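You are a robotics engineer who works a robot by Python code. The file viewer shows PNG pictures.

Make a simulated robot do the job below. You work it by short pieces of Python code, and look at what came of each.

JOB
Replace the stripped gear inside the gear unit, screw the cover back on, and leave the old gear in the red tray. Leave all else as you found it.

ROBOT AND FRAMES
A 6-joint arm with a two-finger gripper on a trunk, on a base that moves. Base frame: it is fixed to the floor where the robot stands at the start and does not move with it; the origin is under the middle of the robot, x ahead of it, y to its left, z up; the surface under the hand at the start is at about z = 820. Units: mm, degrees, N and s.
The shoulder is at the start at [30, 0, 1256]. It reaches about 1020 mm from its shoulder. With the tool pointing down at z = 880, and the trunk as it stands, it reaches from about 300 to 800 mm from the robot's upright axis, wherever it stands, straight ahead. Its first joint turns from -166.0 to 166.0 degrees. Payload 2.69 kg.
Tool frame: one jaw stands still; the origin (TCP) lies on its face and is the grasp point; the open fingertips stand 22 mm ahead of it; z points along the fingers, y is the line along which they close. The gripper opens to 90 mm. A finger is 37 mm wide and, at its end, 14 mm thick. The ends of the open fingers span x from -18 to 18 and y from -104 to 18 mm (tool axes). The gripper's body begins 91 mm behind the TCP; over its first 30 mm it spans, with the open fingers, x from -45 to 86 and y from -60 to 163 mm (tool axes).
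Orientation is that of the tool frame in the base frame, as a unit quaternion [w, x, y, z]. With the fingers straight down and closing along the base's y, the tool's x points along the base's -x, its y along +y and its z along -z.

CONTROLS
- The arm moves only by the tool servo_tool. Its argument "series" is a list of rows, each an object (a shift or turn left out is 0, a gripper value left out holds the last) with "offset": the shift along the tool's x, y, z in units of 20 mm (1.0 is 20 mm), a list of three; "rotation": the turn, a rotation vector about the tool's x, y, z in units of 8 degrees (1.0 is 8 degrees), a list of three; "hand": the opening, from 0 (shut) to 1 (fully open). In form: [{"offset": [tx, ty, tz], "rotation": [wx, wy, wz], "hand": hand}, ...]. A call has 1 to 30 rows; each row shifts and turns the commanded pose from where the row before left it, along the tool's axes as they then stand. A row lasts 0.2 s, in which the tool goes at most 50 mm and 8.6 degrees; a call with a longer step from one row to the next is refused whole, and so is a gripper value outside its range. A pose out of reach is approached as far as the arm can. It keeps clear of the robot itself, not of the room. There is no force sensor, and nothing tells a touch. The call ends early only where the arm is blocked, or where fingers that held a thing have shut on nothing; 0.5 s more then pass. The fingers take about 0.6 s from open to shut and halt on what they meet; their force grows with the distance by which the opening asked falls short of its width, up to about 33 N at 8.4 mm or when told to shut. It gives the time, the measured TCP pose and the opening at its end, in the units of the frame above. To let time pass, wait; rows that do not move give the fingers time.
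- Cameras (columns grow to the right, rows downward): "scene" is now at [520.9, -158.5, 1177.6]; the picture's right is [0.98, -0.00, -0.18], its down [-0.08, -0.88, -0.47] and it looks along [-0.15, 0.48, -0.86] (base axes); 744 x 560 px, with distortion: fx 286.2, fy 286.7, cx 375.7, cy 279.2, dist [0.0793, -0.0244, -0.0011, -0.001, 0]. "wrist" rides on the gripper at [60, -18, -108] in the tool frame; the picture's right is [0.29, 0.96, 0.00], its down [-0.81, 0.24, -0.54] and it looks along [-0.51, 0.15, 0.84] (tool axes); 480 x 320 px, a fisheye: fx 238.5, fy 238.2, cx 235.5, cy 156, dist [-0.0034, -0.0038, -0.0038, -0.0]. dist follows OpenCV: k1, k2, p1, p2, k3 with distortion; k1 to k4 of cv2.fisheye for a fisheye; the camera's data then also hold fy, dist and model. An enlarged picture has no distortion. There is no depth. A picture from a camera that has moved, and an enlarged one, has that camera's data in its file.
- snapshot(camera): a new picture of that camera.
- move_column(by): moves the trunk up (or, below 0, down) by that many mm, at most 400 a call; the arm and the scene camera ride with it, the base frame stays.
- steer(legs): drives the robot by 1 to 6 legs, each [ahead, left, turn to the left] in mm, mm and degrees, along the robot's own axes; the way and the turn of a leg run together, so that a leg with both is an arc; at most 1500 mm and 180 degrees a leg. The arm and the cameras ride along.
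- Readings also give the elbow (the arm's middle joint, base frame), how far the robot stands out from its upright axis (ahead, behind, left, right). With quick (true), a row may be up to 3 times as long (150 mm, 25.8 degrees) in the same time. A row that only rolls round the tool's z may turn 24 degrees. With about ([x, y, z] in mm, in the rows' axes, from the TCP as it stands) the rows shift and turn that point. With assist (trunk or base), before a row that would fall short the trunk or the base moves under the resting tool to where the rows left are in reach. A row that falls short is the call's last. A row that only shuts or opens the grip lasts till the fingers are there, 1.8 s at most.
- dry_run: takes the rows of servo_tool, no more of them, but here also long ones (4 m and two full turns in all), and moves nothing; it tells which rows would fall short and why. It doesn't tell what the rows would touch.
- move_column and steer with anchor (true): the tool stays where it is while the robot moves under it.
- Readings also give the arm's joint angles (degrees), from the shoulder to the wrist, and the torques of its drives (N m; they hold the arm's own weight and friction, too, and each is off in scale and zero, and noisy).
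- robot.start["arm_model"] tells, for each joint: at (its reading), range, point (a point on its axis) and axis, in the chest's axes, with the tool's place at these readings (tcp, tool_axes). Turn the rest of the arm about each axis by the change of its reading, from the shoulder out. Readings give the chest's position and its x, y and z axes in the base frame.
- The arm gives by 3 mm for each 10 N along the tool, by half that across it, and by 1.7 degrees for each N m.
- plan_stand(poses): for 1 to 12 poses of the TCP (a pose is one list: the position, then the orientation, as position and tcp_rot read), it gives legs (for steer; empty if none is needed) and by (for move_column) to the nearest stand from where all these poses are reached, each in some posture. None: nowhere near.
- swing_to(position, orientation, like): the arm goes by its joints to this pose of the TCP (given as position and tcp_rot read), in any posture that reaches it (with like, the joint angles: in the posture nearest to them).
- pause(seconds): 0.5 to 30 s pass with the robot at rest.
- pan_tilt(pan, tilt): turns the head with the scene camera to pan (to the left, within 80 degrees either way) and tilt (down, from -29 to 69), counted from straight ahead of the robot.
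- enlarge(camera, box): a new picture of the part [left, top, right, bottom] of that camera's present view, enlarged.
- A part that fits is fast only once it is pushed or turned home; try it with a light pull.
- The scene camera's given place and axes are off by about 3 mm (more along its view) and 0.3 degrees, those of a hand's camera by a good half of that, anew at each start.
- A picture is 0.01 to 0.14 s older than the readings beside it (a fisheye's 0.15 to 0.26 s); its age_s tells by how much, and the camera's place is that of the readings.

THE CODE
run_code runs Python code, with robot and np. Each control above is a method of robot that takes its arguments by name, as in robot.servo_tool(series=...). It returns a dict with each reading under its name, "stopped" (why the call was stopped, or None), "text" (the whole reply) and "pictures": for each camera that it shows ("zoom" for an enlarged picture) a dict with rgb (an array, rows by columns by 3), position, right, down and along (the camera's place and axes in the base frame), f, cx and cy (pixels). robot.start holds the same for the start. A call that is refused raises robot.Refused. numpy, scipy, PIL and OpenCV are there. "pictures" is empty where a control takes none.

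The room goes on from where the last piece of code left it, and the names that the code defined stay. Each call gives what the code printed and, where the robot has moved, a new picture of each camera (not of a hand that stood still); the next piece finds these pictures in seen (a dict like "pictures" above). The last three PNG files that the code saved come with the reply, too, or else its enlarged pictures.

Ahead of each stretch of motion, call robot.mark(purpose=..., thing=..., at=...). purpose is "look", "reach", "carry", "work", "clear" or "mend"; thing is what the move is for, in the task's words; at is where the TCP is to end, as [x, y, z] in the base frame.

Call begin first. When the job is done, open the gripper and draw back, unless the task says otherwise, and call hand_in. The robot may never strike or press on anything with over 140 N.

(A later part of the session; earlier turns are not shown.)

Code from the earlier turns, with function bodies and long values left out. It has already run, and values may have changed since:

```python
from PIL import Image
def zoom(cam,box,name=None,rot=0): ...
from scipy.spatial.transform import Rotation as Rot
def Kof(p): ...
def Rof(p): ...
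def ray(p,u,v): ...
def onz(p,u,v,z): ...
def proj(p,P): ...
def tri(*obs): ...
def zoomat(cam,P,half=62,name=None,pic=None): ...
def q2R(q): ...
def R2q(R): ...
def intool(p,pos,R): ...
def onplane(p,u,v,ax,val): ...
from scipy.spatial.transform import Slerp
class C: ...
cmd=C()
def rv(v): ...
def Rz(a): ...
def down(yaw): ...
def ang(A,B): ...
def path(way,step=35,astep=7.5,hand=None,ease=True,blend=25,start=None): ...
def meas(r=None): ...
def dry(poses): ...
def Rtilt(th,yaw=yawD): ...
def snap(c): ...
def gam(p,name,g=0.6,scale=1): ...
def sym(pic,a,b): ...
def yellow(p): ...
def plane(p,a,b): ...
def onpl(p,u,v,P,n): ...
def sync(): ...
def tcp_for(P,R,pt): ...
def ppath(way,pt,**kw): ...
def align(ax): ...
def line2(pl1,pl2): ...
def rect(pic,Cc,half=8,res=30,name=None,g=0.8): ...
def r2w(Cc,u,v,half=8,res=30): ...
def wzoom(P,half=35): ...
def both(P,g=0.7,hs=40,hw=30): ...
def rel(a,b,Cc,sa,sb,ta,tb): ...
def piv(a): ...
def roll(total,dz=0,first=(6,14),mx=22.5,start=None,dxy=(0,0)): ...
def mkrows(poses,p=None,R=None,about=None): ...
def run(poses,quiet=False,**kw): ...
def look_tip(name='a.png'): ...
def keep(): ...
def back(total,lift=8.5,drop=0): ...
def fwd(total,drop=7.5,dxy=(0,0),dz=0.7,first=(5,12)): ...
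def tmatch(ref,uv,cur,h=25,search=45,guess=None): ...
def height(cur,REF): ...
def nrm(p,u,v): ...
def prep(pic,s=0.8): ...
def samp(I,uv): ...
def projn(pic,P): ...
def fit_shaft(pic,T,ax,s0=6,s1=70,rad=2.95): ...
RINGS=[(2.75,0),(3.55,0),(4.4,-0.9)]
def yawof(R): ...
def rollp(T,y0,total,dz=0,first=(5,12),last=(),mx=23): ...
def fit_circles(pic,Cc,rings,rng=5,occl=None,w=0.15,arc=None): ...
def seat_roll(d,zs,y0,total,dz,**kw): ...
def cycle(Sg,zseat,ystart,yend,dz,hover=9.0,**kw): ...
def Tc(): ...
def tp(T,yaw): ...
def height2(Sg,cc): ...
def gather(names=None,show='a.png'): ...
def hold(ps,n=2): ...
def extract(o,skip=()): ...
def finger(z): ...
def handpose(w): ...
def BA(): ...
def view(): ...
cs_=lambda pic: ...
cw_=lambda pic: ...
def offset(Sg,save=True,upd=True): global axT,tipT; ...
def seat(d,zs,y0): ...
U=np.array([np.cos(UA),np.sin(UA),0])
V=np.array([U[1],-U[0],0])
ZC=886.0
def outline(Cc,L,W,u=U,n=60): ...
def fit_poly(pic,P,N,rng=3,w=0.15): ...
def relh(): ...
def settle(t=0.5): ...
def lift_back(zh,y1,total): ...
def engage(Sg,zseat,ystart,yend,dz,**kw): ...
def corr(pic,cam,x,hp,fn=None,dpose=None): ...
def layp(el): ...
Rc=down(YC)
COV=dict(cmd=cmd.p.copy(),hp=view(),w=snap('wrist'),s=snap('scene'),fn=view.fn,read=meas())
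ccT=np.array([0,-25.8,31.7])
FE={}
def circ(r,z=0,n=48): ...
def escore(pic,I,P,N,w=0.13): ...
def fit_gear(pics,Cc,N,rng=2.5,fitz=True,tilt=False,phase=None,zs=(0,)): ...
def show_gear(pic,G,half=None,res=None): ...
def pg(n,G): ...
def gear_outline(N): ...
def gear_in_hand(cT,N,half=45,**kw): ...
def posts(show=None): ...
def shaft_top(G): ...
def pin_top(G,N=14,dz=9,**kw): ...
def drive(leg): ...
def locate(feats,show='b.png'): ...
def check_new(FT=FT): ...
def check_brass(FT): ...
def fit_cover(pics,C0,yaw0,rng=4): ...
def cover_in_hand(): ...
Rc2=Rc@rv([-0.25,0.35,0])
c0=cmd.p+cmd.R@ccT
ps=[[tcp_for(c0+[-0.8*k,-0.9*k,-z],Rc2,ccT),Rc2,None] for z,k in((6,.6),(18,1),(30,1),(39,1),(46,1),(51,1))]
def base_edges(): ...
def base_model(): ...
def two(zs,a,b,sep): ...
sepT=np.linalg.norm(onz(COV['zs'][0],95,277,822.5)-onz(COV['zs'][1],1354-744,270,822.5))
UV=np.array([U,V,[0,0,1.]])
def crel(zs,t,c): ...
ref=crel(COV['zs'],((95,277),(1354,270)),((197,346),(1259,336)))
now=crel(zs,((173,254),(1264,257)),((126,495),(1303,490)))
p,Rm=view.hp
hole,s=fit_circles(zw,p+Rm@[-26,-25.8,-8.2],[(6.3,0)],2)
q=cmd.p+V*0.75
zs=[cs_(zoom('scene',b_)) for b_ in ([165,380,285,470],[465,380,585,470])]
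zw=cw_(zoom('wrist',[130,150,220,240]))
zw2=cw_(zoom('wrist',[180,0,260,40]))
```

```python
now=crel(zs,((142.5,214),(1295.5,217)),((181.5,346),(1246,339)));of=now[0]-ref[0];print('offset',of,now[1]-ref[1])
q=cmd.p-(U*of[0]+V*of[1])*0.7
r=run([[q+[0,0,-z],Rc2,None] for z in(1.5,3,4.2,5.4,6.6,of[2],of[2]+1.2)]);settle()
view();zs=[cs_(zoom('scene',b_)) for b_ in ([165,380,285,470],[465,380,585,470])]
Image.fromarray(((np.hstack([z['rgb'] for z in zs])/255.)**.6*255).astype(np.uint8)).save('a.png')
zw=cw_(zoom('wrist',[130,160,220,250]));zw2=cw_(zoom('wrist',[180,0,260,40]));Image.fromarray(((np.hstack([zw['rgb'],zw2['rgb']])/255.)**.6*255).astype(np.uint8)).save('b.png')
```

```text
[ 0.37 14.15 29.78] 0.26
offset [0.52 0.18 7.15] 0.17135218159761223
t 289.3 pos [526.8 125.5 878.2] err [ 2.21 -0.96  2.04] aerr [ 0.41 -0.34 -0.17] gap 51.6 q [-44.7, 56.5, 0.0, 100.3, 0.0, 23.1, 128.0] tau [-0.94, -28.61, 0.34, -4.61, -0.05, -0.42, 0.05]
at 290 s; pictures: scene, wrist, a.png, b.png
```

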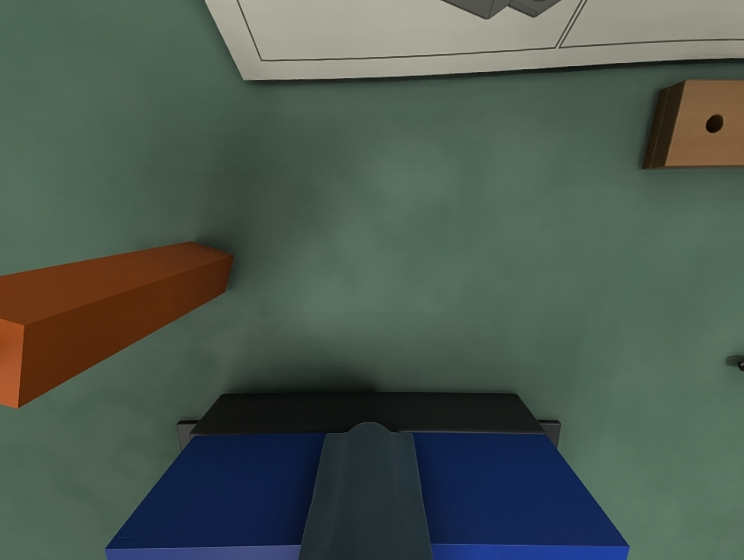

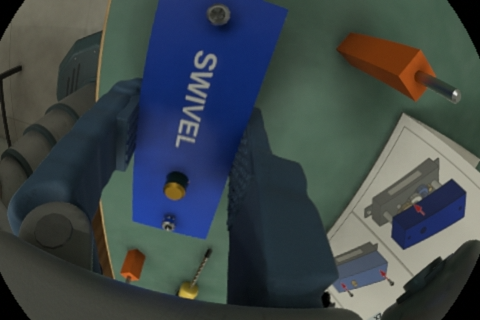

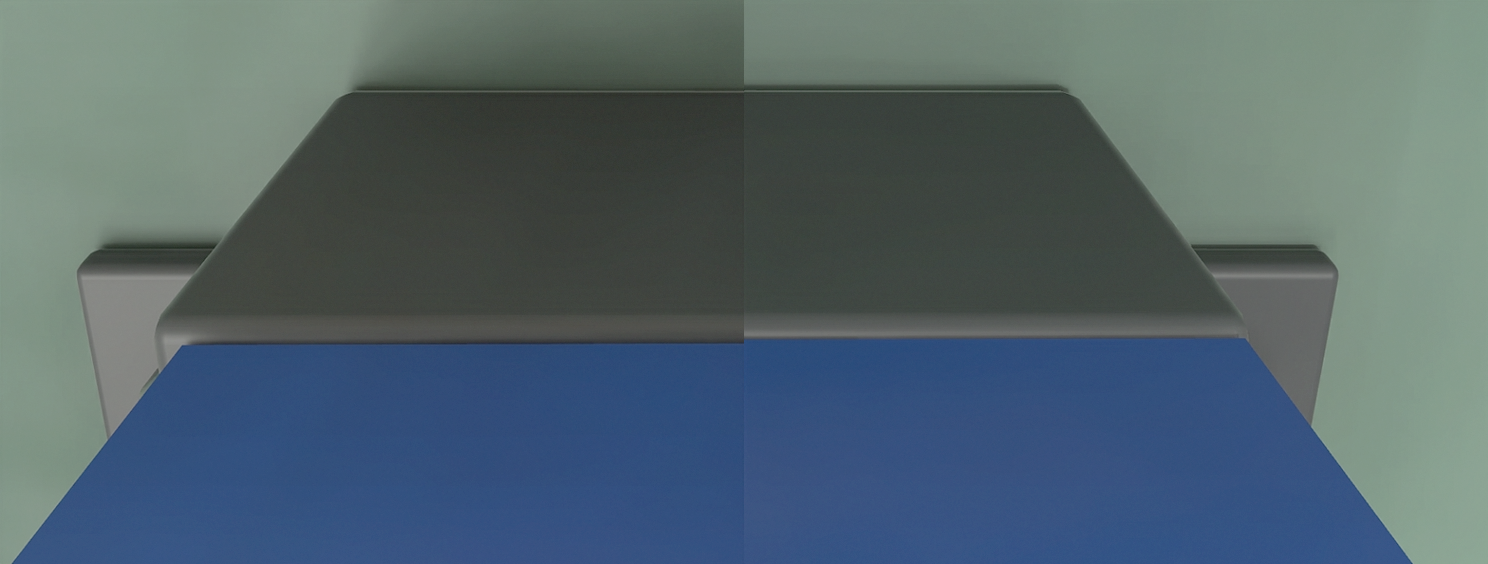

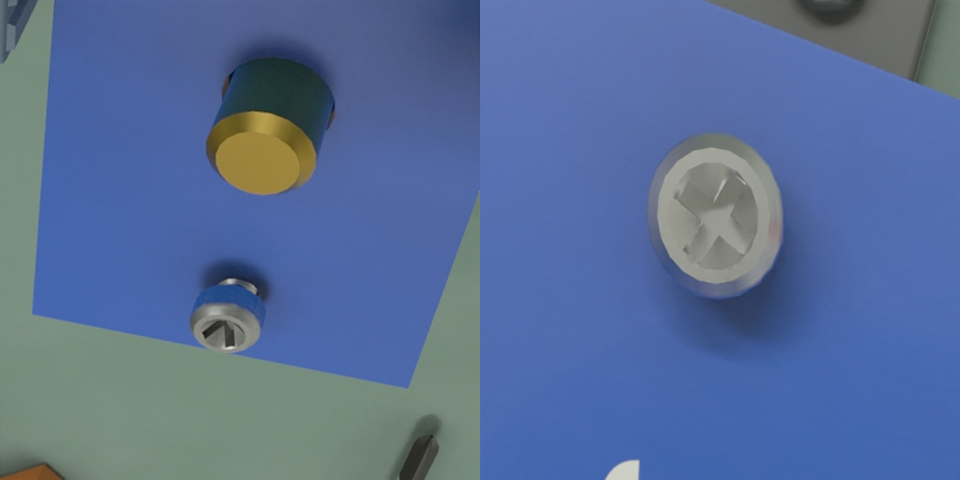

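```python
now=crel(zs,((77.5,273),(1338,273)),((182,346),(1246,338)));print('offset',now[0]-ref[0],now[1]-ref[1])
p0=cmd.p+[0,0,1.2];p1=p0+V*4+[0,0,4]
robot.mark(purpose='clear',thing='cover',at=(p1+[0,0,58]).tolist())
r=run([[p0,Rc2,0.7],[p0+[0,0,.2],Rc2,None],[p0+V+[0,0,.4],Rc2,None],[p1,Rc2,None],[p1+[0,0,18],Rc,None],[p1+[0,0,42],Rc,None],[p1+[0,0,58],Rc,None]],quiet=True);settle();p,Rm=view()
zs=[cs_(zoom('scene',b_)) for b_ in ([205,385,325,505],[430,385,550,505])]
zw=[cw_(zoom('wrist',b_)) for b_ in ([170,0,270,50],[140,115,220,195])]
c,R,s=fit_cover(zs+zw,np.array([501.2,124.3,885.7]),96.8,3);print(c,ang(Rz(96.8),R),s)
T_=[];SCR={}
for n,a_,b_,sg in(('far',zs[0],zw[0],1),('near',zs[1],zw[1],-1)):
    P=c+U*sg*60+[0,0,7];X,e=tri(*[(q,*proj(q,fit_circles(q,P,RINGS[:2],2.5)[0])) for q in(a_,b_)]);SCR[n]=X;print(n,X,UV@(X-c),e);T_+=[rect(q,X,7,24,g=.7) for q in(a_,b_)]
Image.fromarray(np.hstack(T_)).save('b.png')
Image.fromarray(((np.hstack([z['rgb'] for z in zs])/255.)**.7*255).astype(np.uint8)).save('a.png')
ZD=cw_(zoom('wrist',[160,200,230,295]));gam(ZD,'c.png',0.7,1.5)
```

```text
[-0.47 13.95 22.63] 0.22
offset [-0.32 -0.02  0.01] 0.13428324169292694
[501.56 122.72 885.99] [0.21 0.29 0.48] 1.404344540370992
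far [494.63 182.92 892.69] [60.59  0.25  6.7 ] [0.21 0.21]
near [508.89  63.97 893.15] [-59.21   0.32   7.16] [0.04 0.04]
at 292 s; pictures: scene, wrist, b.png, a.png, c.png
```

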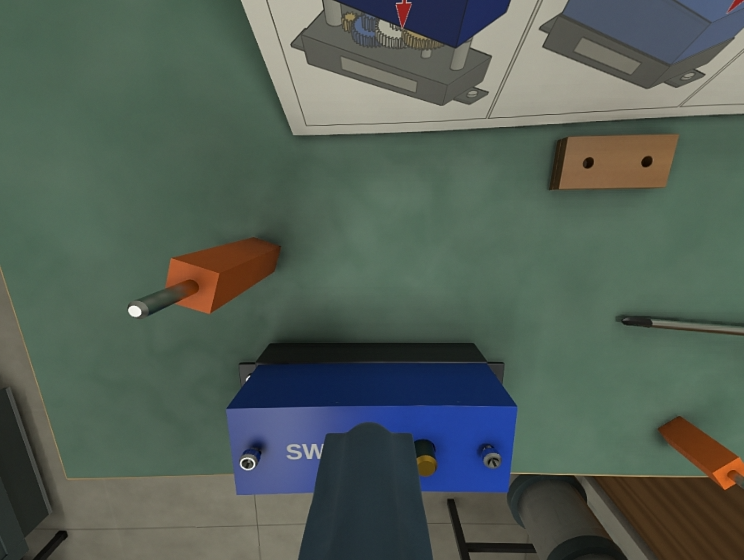

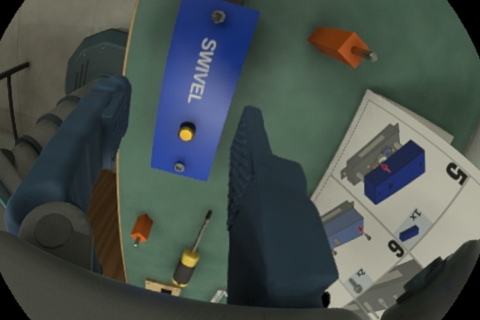

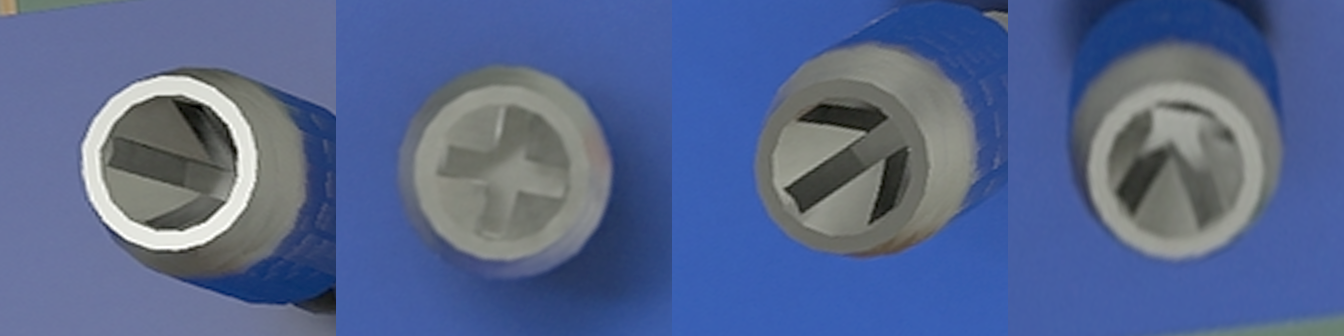

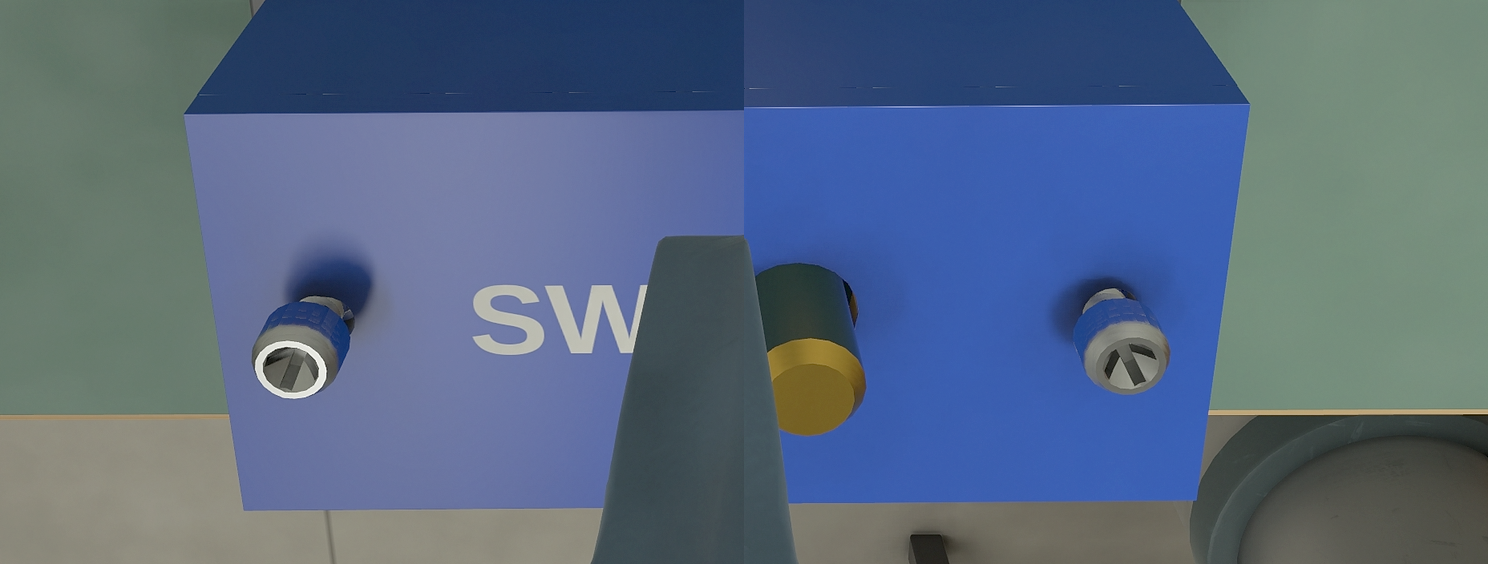

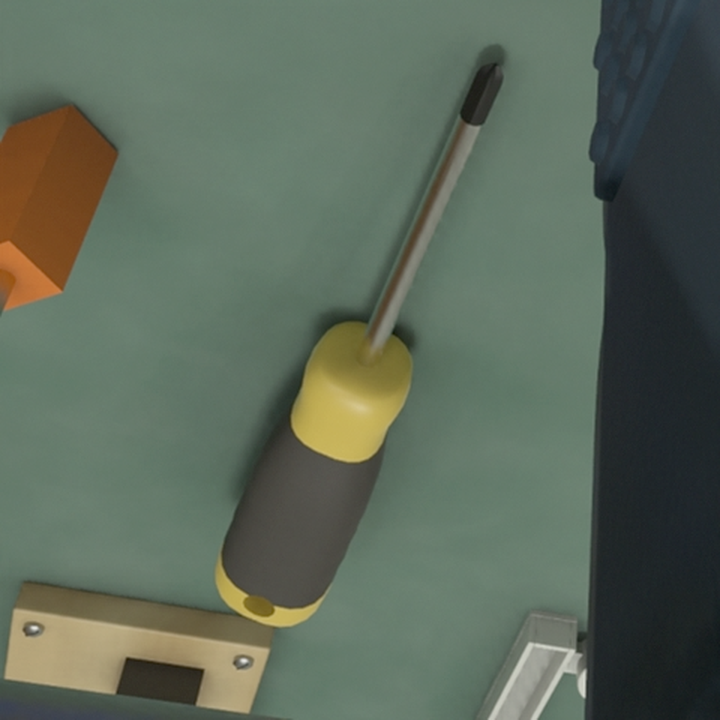

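```python
tipW=onz(ZD,496/1.5,64/1.5,824);fr=onz(ZD,371/1.5,355/1.5,829.5);ho=onz(ZD,258/1.5,606/1.5,849);print(tipW,fr,ho)
d_=(tipW-fr)*[1,1,0];d_/=np.linalg.norm(d_);yawD2=np.degrees(np.arctan2(d_[1],d_[0]));print(yawD2)
Rg2=Rtilt(40,yawD2);G2=tipW*[1,1,0]-d_*168+[0,0,835.5];g2=tcp_for(G2,Rg2,[-6,-22.5,12]);EO=np.array([2,-1,0.5])
sl=Slerp([0,1],Rot.from_matrix([Rc,Rg2]))
ps=path([([570,-80,960],sl(0.6).as_matrix()),(g2+[0,0,65]-EO,Rg2),(g2+[0,0,30]-EO,Rg2)],hand=0.52,step=38,blend=18);dry(ps+[[g2-EO,Rg2,None]])
robot.mark(purpose='reach',thing='screwdriver',at=g2.tolist())
r=run(ps);settle();p,Rm=view()
ZW=cw_(zoom('wrist',[100,10,300,210])); gam(ZW,'a.png',0.7,2)
```

```text
[568.87 -39.03 824.  ] [ 574.79 -142.33  829.5 ] [ 575.63 -233.5   849.  ]
93.27753277372805
every row is in reach
t 295.6 pos [ 602.1 -209.6  877.9] err [2.86 0.2  0.59] aerr [-0.09 -0.2   0.2 ] gap 46.5 q [15.7, 64.5, 0.0, 105.5, 64.1, 53.6, 11.7] tau [-1.18, -29.64, 0.71, -2.26, 0.17, 1.06, -0.14]
at 296 s; pictures: scene, wrist, a.png
```

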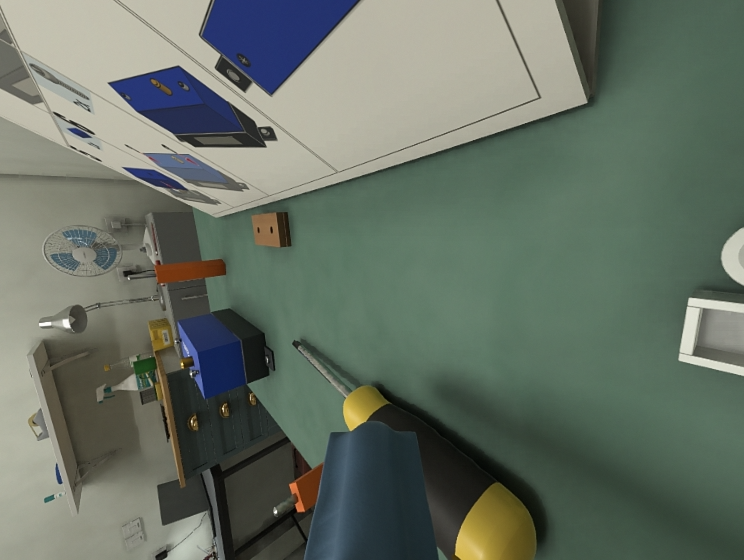

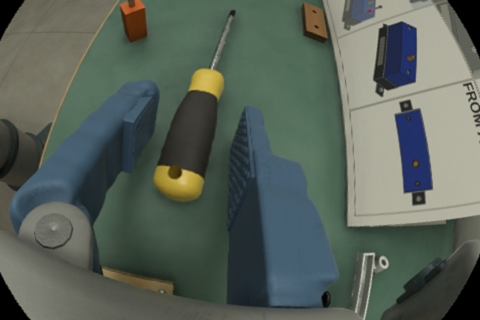

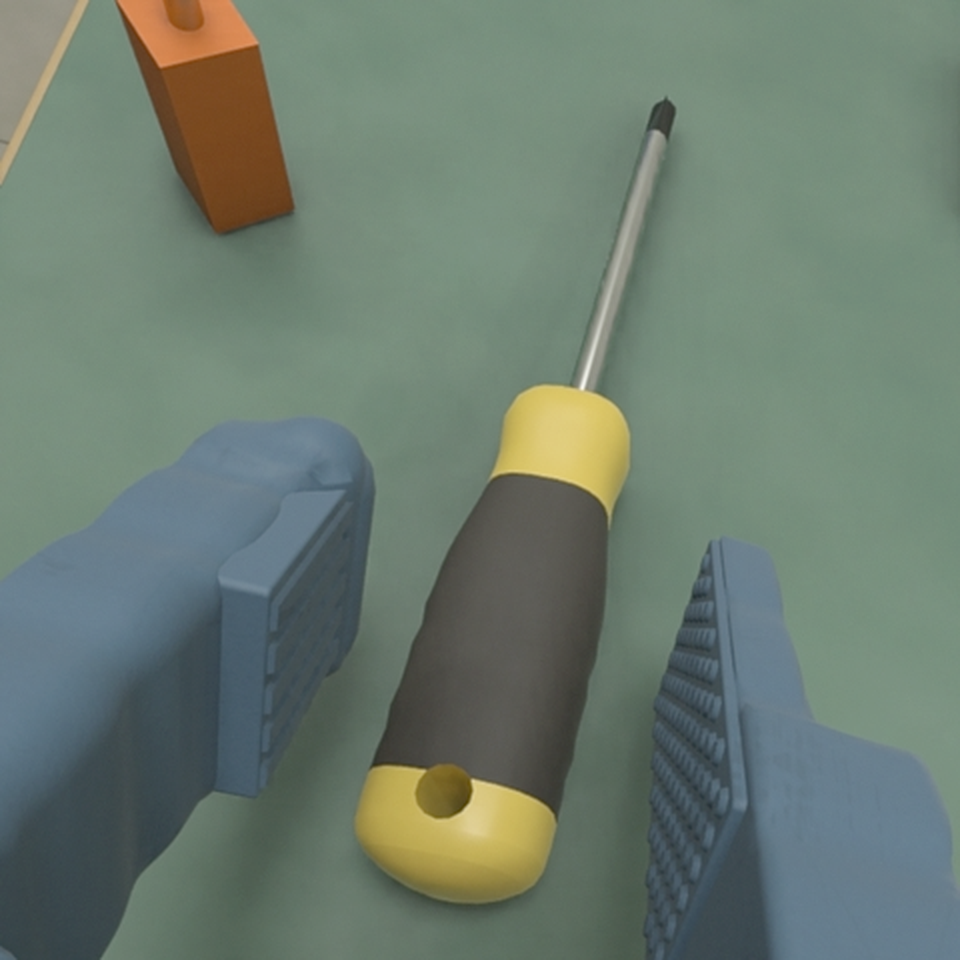

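```python
hc=np.mean([onz(ZW,u/2,v/2,835.5) for u,v in[(371,767),(556,817)]],0);tipW=onz(ZW,666/2,101/2,824);d_=(tipW-hc)*[1,1,0];print(hc,tipW,np.linalg.norm(d_),np.degrees(np.arctan2(d_[1],d_[0])));d_/=np.linalg.norm(d_)
G2=hc+d_*20.5;g2=tcp_for(G2,Rm,[-6,-18.3,12]);dlt=g2-p;print(g2,dlt)
q=cmd.p+dlt;y_=Rg2[:,1]
r=run([[cmd.p+dlt*.3,Rg2,None],[cmd.p+dlt*.65+y_*1,Rg2,None],[cmd.p+dlt*.9+y_*1.2,Rg2,None],[q,Rg2,None],[q,Rg2,0.0]]);gD3=(cmd.p.copy(),meas()[0])
assert 29<r['finger_gap']<35
robot.mark(purpose='carry',thing='screwdriver',at=(cmd.p+[0,0,40]).tolist())
r=run(path([(cmd.p+[0,0,40],Rg2)],step=20));settle();p,Rm=view()
ZS=cs_(zoom('scene',[235,315,375,421]));ZW=cw_(zoom('wrist',[185,0,285,60]))
A=np.zeros((564,744+480,3),np.uint8);A[:,:744]=ZS['rgb'];A[:480,744:]=ZW['rgb'];Image.fromarray(((A/255.)**.7*255).astype(np.uint8)).save('a.png')
```

```text
[ 575.41 -222.91  835.5 ] [567.07 -36.27 824.  ] 186.82658093820544 92.55935591183356
[ 593.08 -206.69  847.8 ] [ -8.47   2.38 -28.84]
t 298.1 pos [ 593.5 -208.3  850.1] err [ 2.72 -0.87  1.63] aerr [0.01 0.05 0.15] gap 32.0 q [15.9, 68.1, 0.0, 104.4, 65.6, 52.7, 8.9] tau [-2.24, -29.5, 0.31, -1.58, 0.13, 1.17, -0.25]
t 299.1 pos [ 594.5 -208.9  889.5] err [ 3.72 -1.47  1.03] aerr [-0.09 -0.2   0.2 ] gap 32.0 q [15.9, 62.6, 0.0, 107.8, 64.2, 53.4, 11.3] tau [-1.79, -28.96, 0.18, -2.35, 0.16, 1.32, -0.05]
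at 300 s; pictures: scene, wrist, a.png
```

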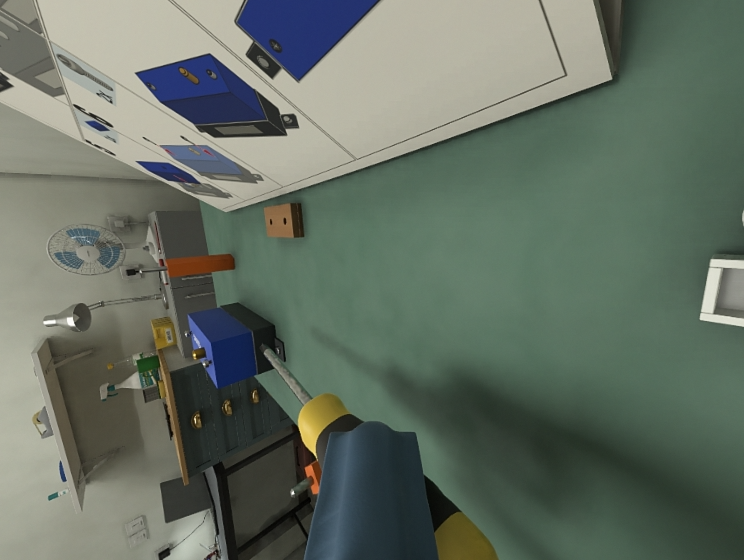

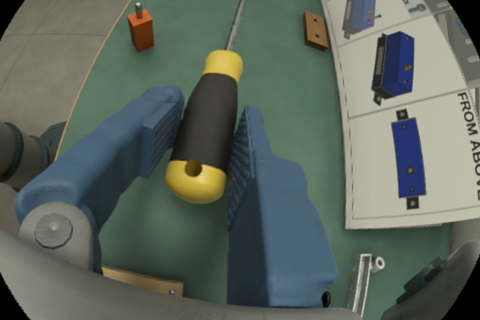

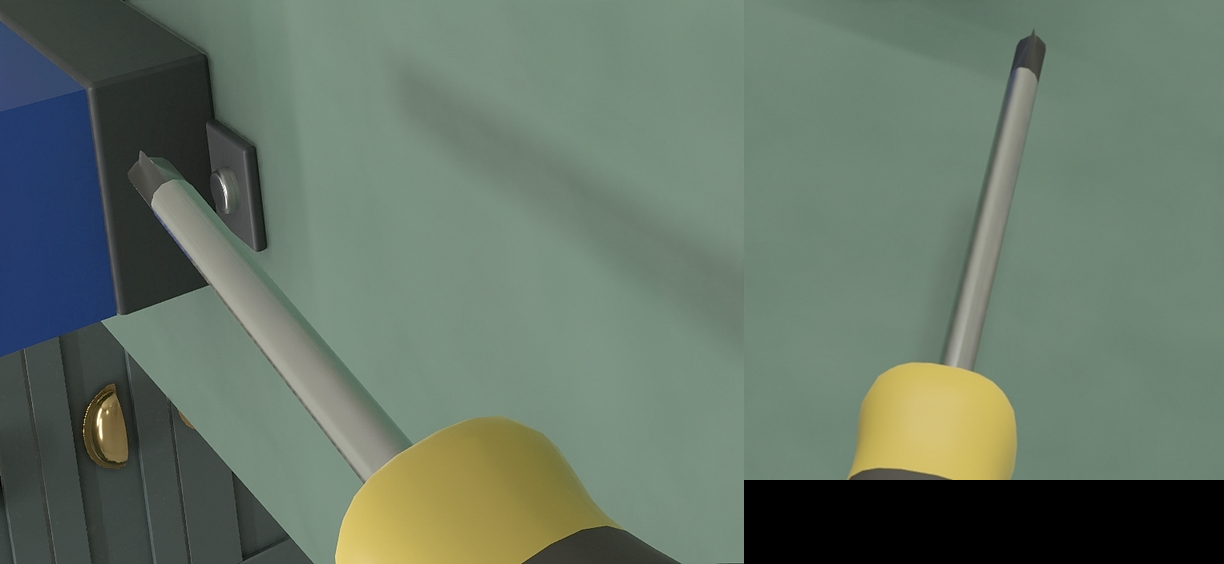

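```python
a=intool(ZS,p,Rm);b=intool(ZW,p,Rm)
P_,d_=line2(plane(a,(169,196),(389,463)),plane(b,(1025-744,78),(958.5-744,366)));X,e=tri((a,169,196),(b,1025-744,78));print(P_,d_,X,e)
PV=P_.copy();tipT=X+d_*15;axT=(tipT-PV)/np.linalg.norm(tipT-PV);Ld=np.linalg.norm(tipT-PV);print(tipT,Ld)
Sg=np.array([508.4,64.5,893.0]);Rv=down(-66)@align(axT);EO=np.array([2,-1,0.3])
Rmid=Slerp([0,1],Rot.from_matrix([cmd.R,Rv]))(0.55).as_matrix()
ps=ppath([([540,-5,935],Rmid),(Sg+[0,0,25]-EO,Rv),(Sg+[0,0,8]-EO,Rv)],tipT,step=20,astep=7.5,blend=10)
r=dry(ps)
if 'every row is in reach' in r['text']:
    robot.mark(purpose='carry',thing='screwdriver',at=ps[-1][0].tolist())
    r=run(ps);settle();d,up,info=offset(Sg,upd=False)
```

```text
[ -7.95 -15.8   12.  ] [ 0.6  -0.01  0.8 ] [ 83.94 -18.09 134.08] [0.35 0.35]
[ 92.96 -18.29 146.07] 167.82058216693483
every row is in reach
t 303.5 pos [ 519.5   84.5 1072.5] err [ 4.34  0.16 -1.06] aerr [ 0.09 -0.13 -0.33] gap 32.0 q [-56.0, 42.1, 0.0, 98.7, -34.8, 64.9, 144.4] tau [-1.69, -29.24, 0.09, -6.64, -0.66, 0.78, -0.07]
 d [-1.42 -1.39] above 8.2 tipT [ 92.96 -18.29 146.07] X [508.09  64.51 892.33] 0.23 sc [2.88 1.89 2.47 2.29]
at 304 s; pictures: scene, wrist, a.png
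```

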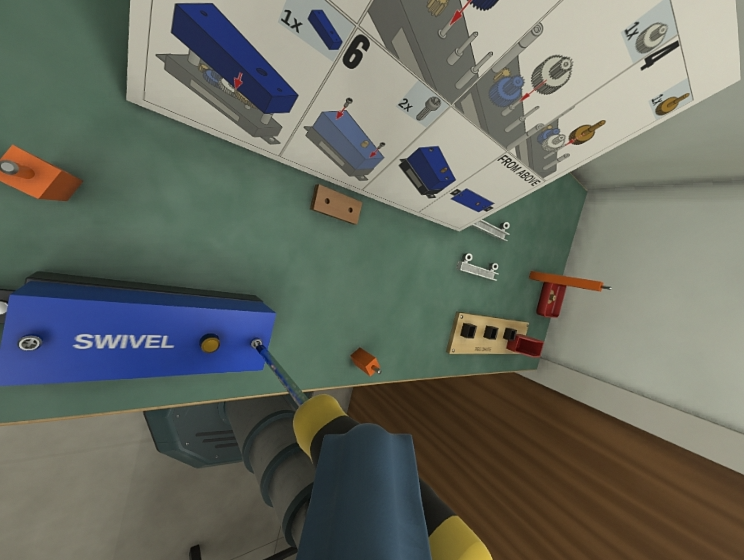

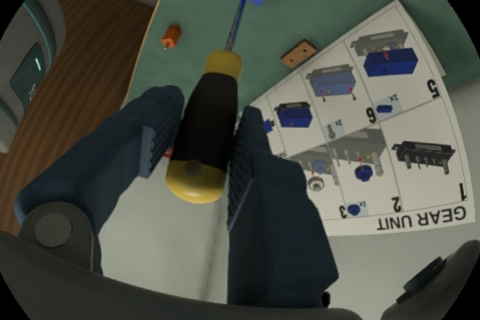

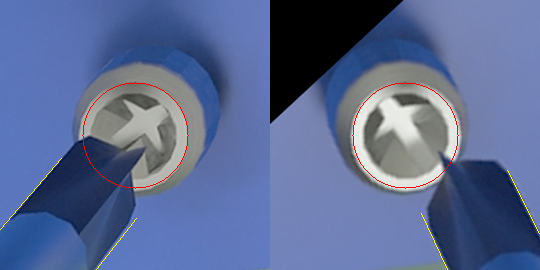

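```python
q=cmd.p+[d[0],d[1],0]
robot.mark(purpose='reach',thing='near cover screw',at=(q+[0,0,-12]).tolist())
r=run([[q+[0,0,-2.5],Rv,None],[q+[0,0,-5.5],Rv,None]]);settle();d,up,info=offset(Sg,upd=False)
if np.linalg.norm(d)<1.6:
    q=cmd.p+[d[0],d[1],0];r=run([[q+[0,0,-z],Rv,None] for z in(1,up+1.5,up+4.3)]);settle();p,Rm=meas();print(p+Rm@tipT)
    ZS,ZW=both(Sg)
```

```text
t 304.7 pos [ 517.8   81.7 1067.6] err [ 4.07 -1.26 -0.46] aerr [ 0.09 -0.13 -0.33] gap 32.0 q [-56.0, 42.4, 0.0, 99.4, -35.1, 64.2, 145.0] tau [-1.83, -28.99, -0.25, -7.56, -0.59, 0.72, -0.13]
 d [0.02 1.36] above 2.3 tipT [ 92.96 -18.29 146.07] X [508.77  65.88 892.18] 0.25 sc [2.88 1.77 2.58 2.13]
t 306.1 pos [ 517.8   82.6 1063.9] err [ 4.04 -1.72  2.46] aerr [ 0.03 -0.22 -0.31] gap 32.0 q [-56.1, 42.9, 0.0, 99.1, -35.2, 64.0, 145.3] tau [-2.38, -27.07, 0.41, -5.93, -0.21, 0.27, -0.14]
[508.72  62.68 891.2 ]
at 307 s; pictures: scene, wrist, a.png
```

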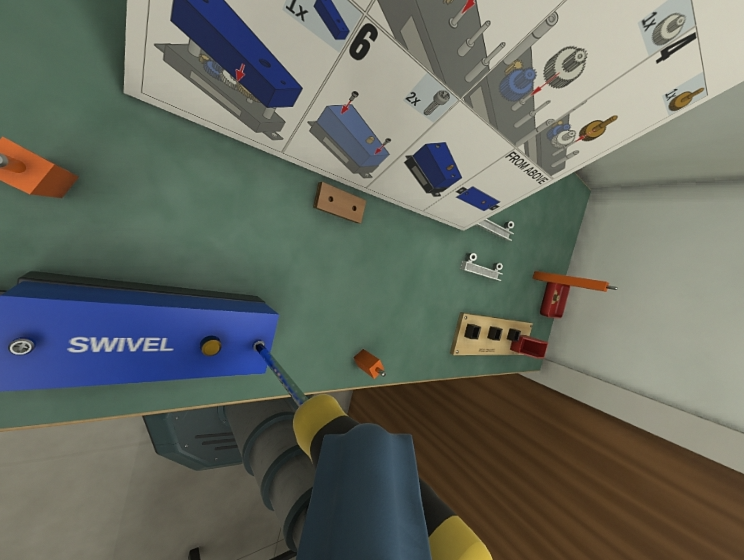

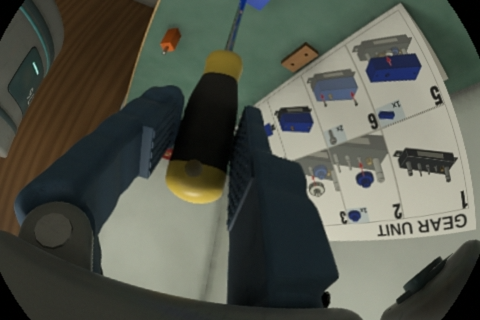

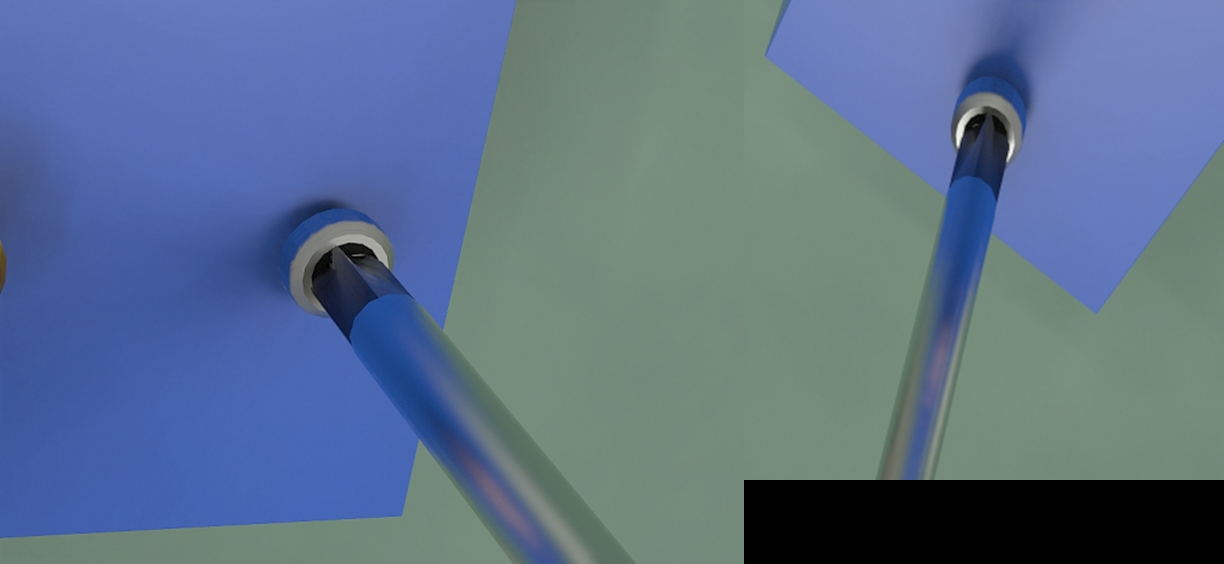

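```python
pv=PV.copy();Pw=cmd.p+cmd.R@pv+[0,0,0.7];R0=cmd.R.copy();sl=Slerp([0,37],Rot.from_matrix([R0,down(-66)]))
def piv(a): 
    Rn=sl(a).as_matrix(); return [Pw-Rn@pv,Rn,None]
ps=[[cmd.p+[0,0,.7],cmd.R,30.5/90]]+[piv(a) for a in (3,7,11,16,21,26,31,35,37)]
robot.mark(purpose='work',thing='near cover screw',at=ps[-1][0].tolist())
r=run(ps+[[ps[-1][0],ps[-1][1],None],[ps[-1][0],ps[-1][1],0.0]]);settle()
tipT=PV+[0.8,0,Ld];axT=np.array([0,0,1.]);p,Rm=meas();print(p+Rm@tipT)
d,up,info=offset(Sg);print(Tc());ZS,ZW=look_tip()
```

```text
t 310.4 pos [ 519.9   79.6 1069.6] err [3.7  0.43 0.5 ] aerr [ 0.06  0.1  -0.24] gap 30.8 q [-41.6, 31.5, 0.0, 110.7, -0.1, 37.6, 107.9] tau [-1.91, -24.77, -0.14, -7.42, -0.06, 0.14, -0.16]
[508.12  66.78 889.68]
 d [ 0.18 -0.  ] above -4.6 tipT [ -9.29 -16.31 179.82] X [508.97  64.89 893.28] 0.15 sc [3.4  1.99 3.87 1.99]
[505.07  64.05 889.28]
at 311 s; pictures: scene, wrist, a.png
```

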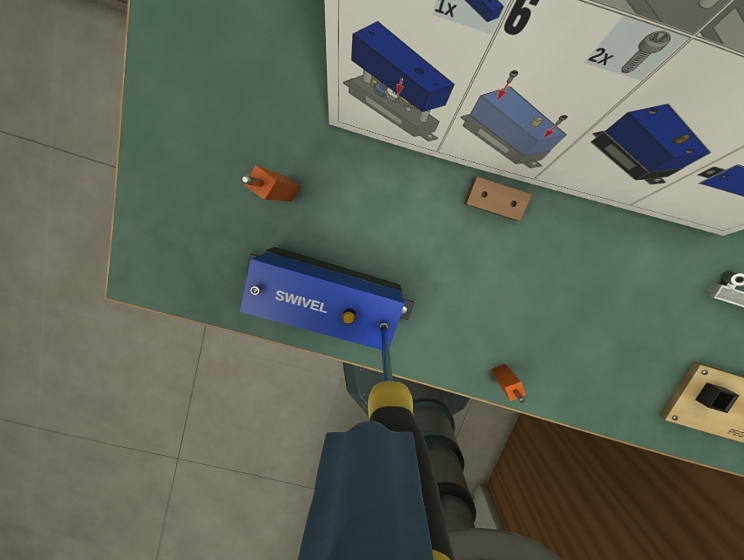

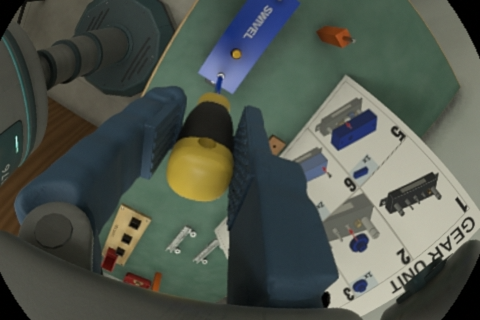

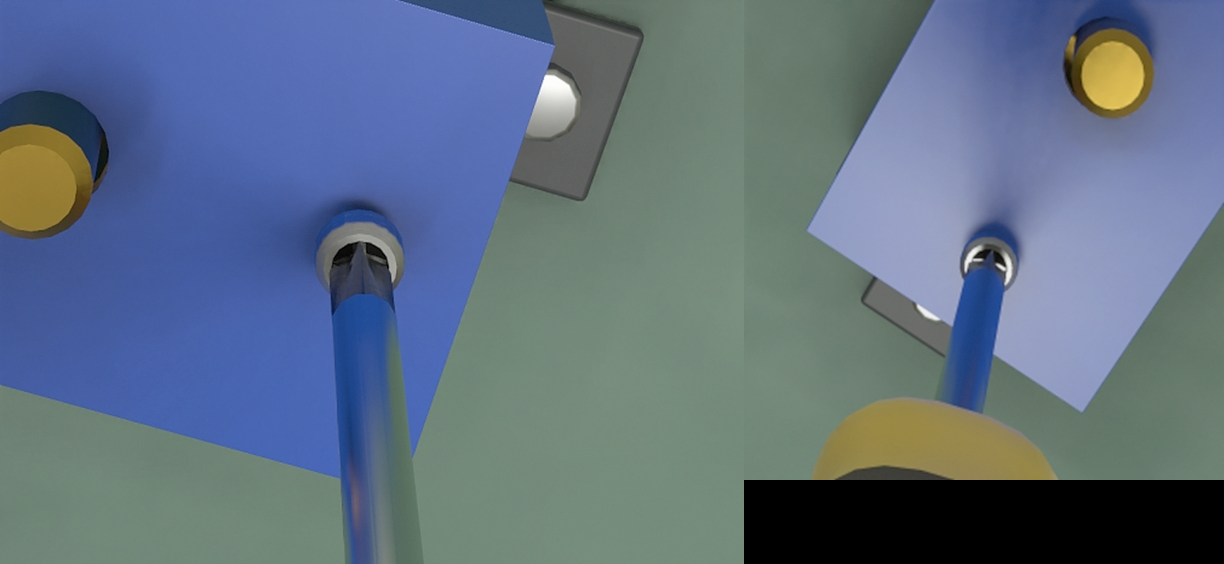

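```python
CC=np.array([501.4,123.8,ZC])
def relh():
    P,N=outline(CC,143.3,51.7);ob=[];S_=[]
    near=CC+U*np.sign((offset.X-CC)@U)*60
    for pic in offset.pics:
        c,sc=fit_poly(pic,P,N,3.5);ob.append((pic,*proj(pic,near+c)));S_.append(sc)
    X,e=tri(*ob);print('   screw-cover',offset.X-X,np.array(S_),'cover',X);return (offset.X-X)[2]
HB=[165,120,235,190];H0=zoom('wrist',HB);gam(H0,'c.png',0.6)
r=run(rollp(Tc()+[0,0,-1.2],-66,-54,-0.1,first=(4,8,12),mx=15),quick=True);cycle.y=-120
tiles=[];ZSEAT=888.3
try:
    for i in range(2):
        e=cycle(Sg,ZSEAT,156,-120,-0.6,hover=10);ZSEAT-=0.6;Sg[2]-=0.5
        ZS,ZW=look_tip();tiles.append(ZS['rgb'][:540,230:480])
        if e[2]>3.8: break
finally: Image.fromarray(np.hstack(tiles)).save('b.png')
```

```text
t 312.3 pos [ 525.9   61.5 1069.1] err [ 3.24 -1.47  1.18] aerr [-0.15 -0.12  0.15] gap 30.8 q [-39.7, 30.9, 0.0, 112.0, -0.1, 36.6, 160.2] tau [-2.42, -22.11, 1.11, -5.85, 0.26, 0.57, -0.03]
 d [2.45 1.18] above 6.1 tipT [ -8.88 -16.18 179.82] X [507.5   63.55 891.83] 0.33 sc [3.16 2.07 2.73 1.76]
   screw-cover [0.25 1.06 6.63] [1.57 1.18] cover [507.25  62.49 885.2 ]
 d [-1.21 -1.02] above 5.7 tipT [ -8.88 -16.23 179.82] X [508.56  63.32 892.09] 0.23 sc [3.42 2.05 2.84 1.69]
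   screw-cover [0.23 1.03 6.65] [1.55 1.13] cover [508.33  62.3  885.44]
t 321.4 tip [509.23  64.63 889.47] err [2.57 0.66 1.77] aerr [-0.4   0.16 -0.16] gap 30.8 J6 160.5 tau [-2.1, -25.42, 0.13, -5.6, 0.21, 0.54, -0.09]
 d [ 0.05 -0.42] above 5.5 tipT [ -9.13 -16.17 179.82] X [507.41  64.75 891.78] 0.24 sc [3.4  2.03 2.88 1.74]
   screw-cover [0.25 1.06 6.05] [1.61 1.17] cover [507.15  63.69 885.73]
t 329.5 tip [509.07  64.67 889.51] err [2.61 1.08 2.41] aerr [0.24 0.32 0.16] gap 30.8 J6 159.2 tau [-1.57, -25.33, -0.18, -6.8, -0.26, 0.35, -0.15]
at 329 s; pictures: scene, wrist, c.png, a.png, b.png
```

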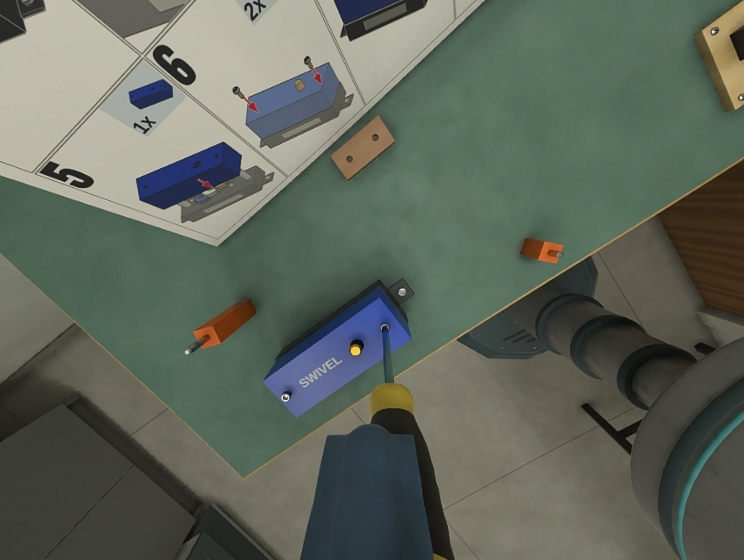

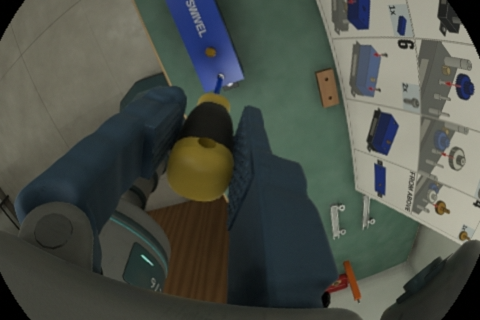

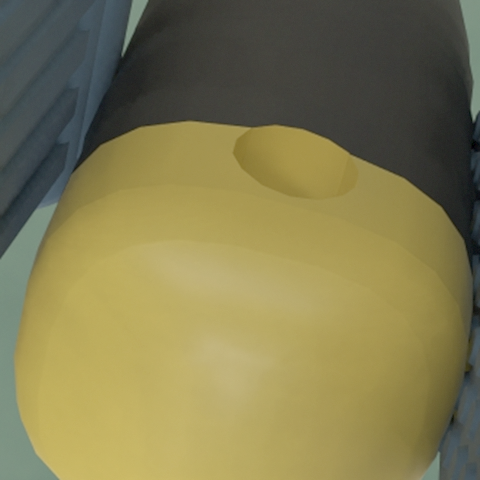

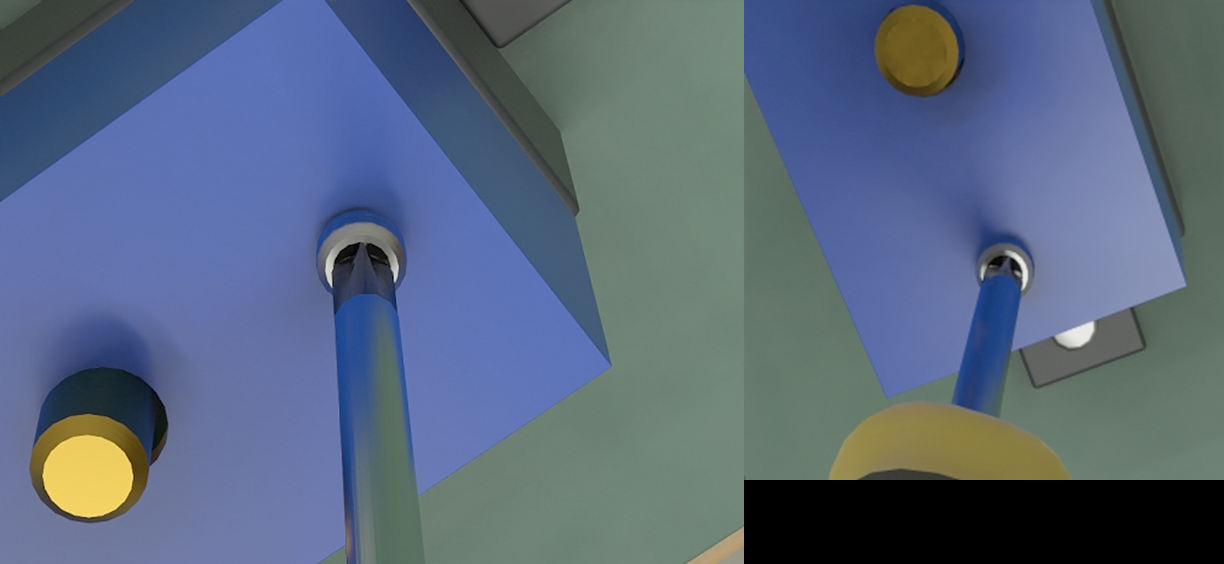

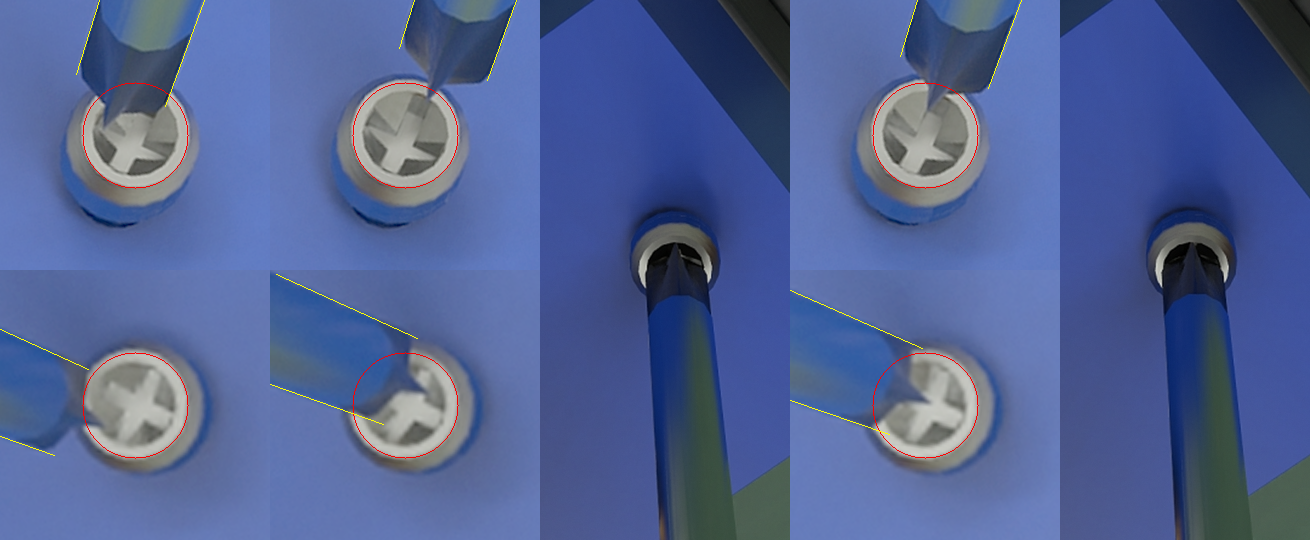

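```python
NEAR=dict(T=Tc().copy(),ZSEAT=ZSEAT,Sg=Sg.copy())
Sg=np.array([494.0,183.4,892.3]);T0=Tc();T1=T0+np.r_[(FE['post2']-FE['post1'])[:2],0];T1[2]=898.5
ps=[tp(T0+[0,0,6],-120),tp(T0+[0,0,14],-120)]
A=np.cumsum([10]+[246/10]*10+[14,6])
for a_ in A:
    s=a_/276;k=np.clip((s-0.03)/0.8,0,1);k=k*k*(3-2*k);T=T0+(T1-T0)*k;T[2]=np.interp(s,[0,.13,.6,.93,1],[T0[2]+16,912,912,900,T1[2]]);ps.append(tp(T,-120+a_))
robot.mark(purpose='reach',thing='far cover screw',at=ps[-1][0].tolist())
r=run(ps,quick=True);settle()
robot.mark(purpose='work',thing='far cover screw',at=tp(T1-[0,0,11],-100)[0].tolist())
tiles=[];ZSEAT=888.2
try:
    e=engage(Sg,ZSEAT,176,-100,-0.5);ZSEAT-=0.5;Sg[2]-=0.5
    ZS,ZW=look_tip();tiles.append(ZS['rgb'][:540,230:480])
finally: Image.fromarray(np.hstack(tiles)).save('b.png')
```

```text
t 332.9 pos [ 494.   166.6 1078.9] err [0.94 1.23 0.48] aerr [-0.09  0.23 -0.1 ] gap 30.8 q [-50.2, 35.0, 0.0, 101.8, -0.9, 43.1, -104.9] tau [-1.17, -27.57, -0.01, -8.37, -0.09, -0.21, -0.13]
 d [ 1.55 -0.56] above 5.9 tipT [ -9.73 -16.1  179.82] X [493.71 183.19 891.47] 0.23 sc [3.09 1.9  2.75 1.65]
   screw-cover [0.89 0.61 6.93] [1.39 1.33] cover [492.82 182.58 884.54]
t 337.2 tip [494.67 183.99 888.58] err [1.41 1.4  0.88] aerr [0.17 0.2  0.14] gap 30.8 J6 149.8 tau [-1.66, -26.08, 0.53, -6.26, -0.5, 0.17, -0.06]
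at 337 s; pictures: scene, wrist, a.png, b.png
```

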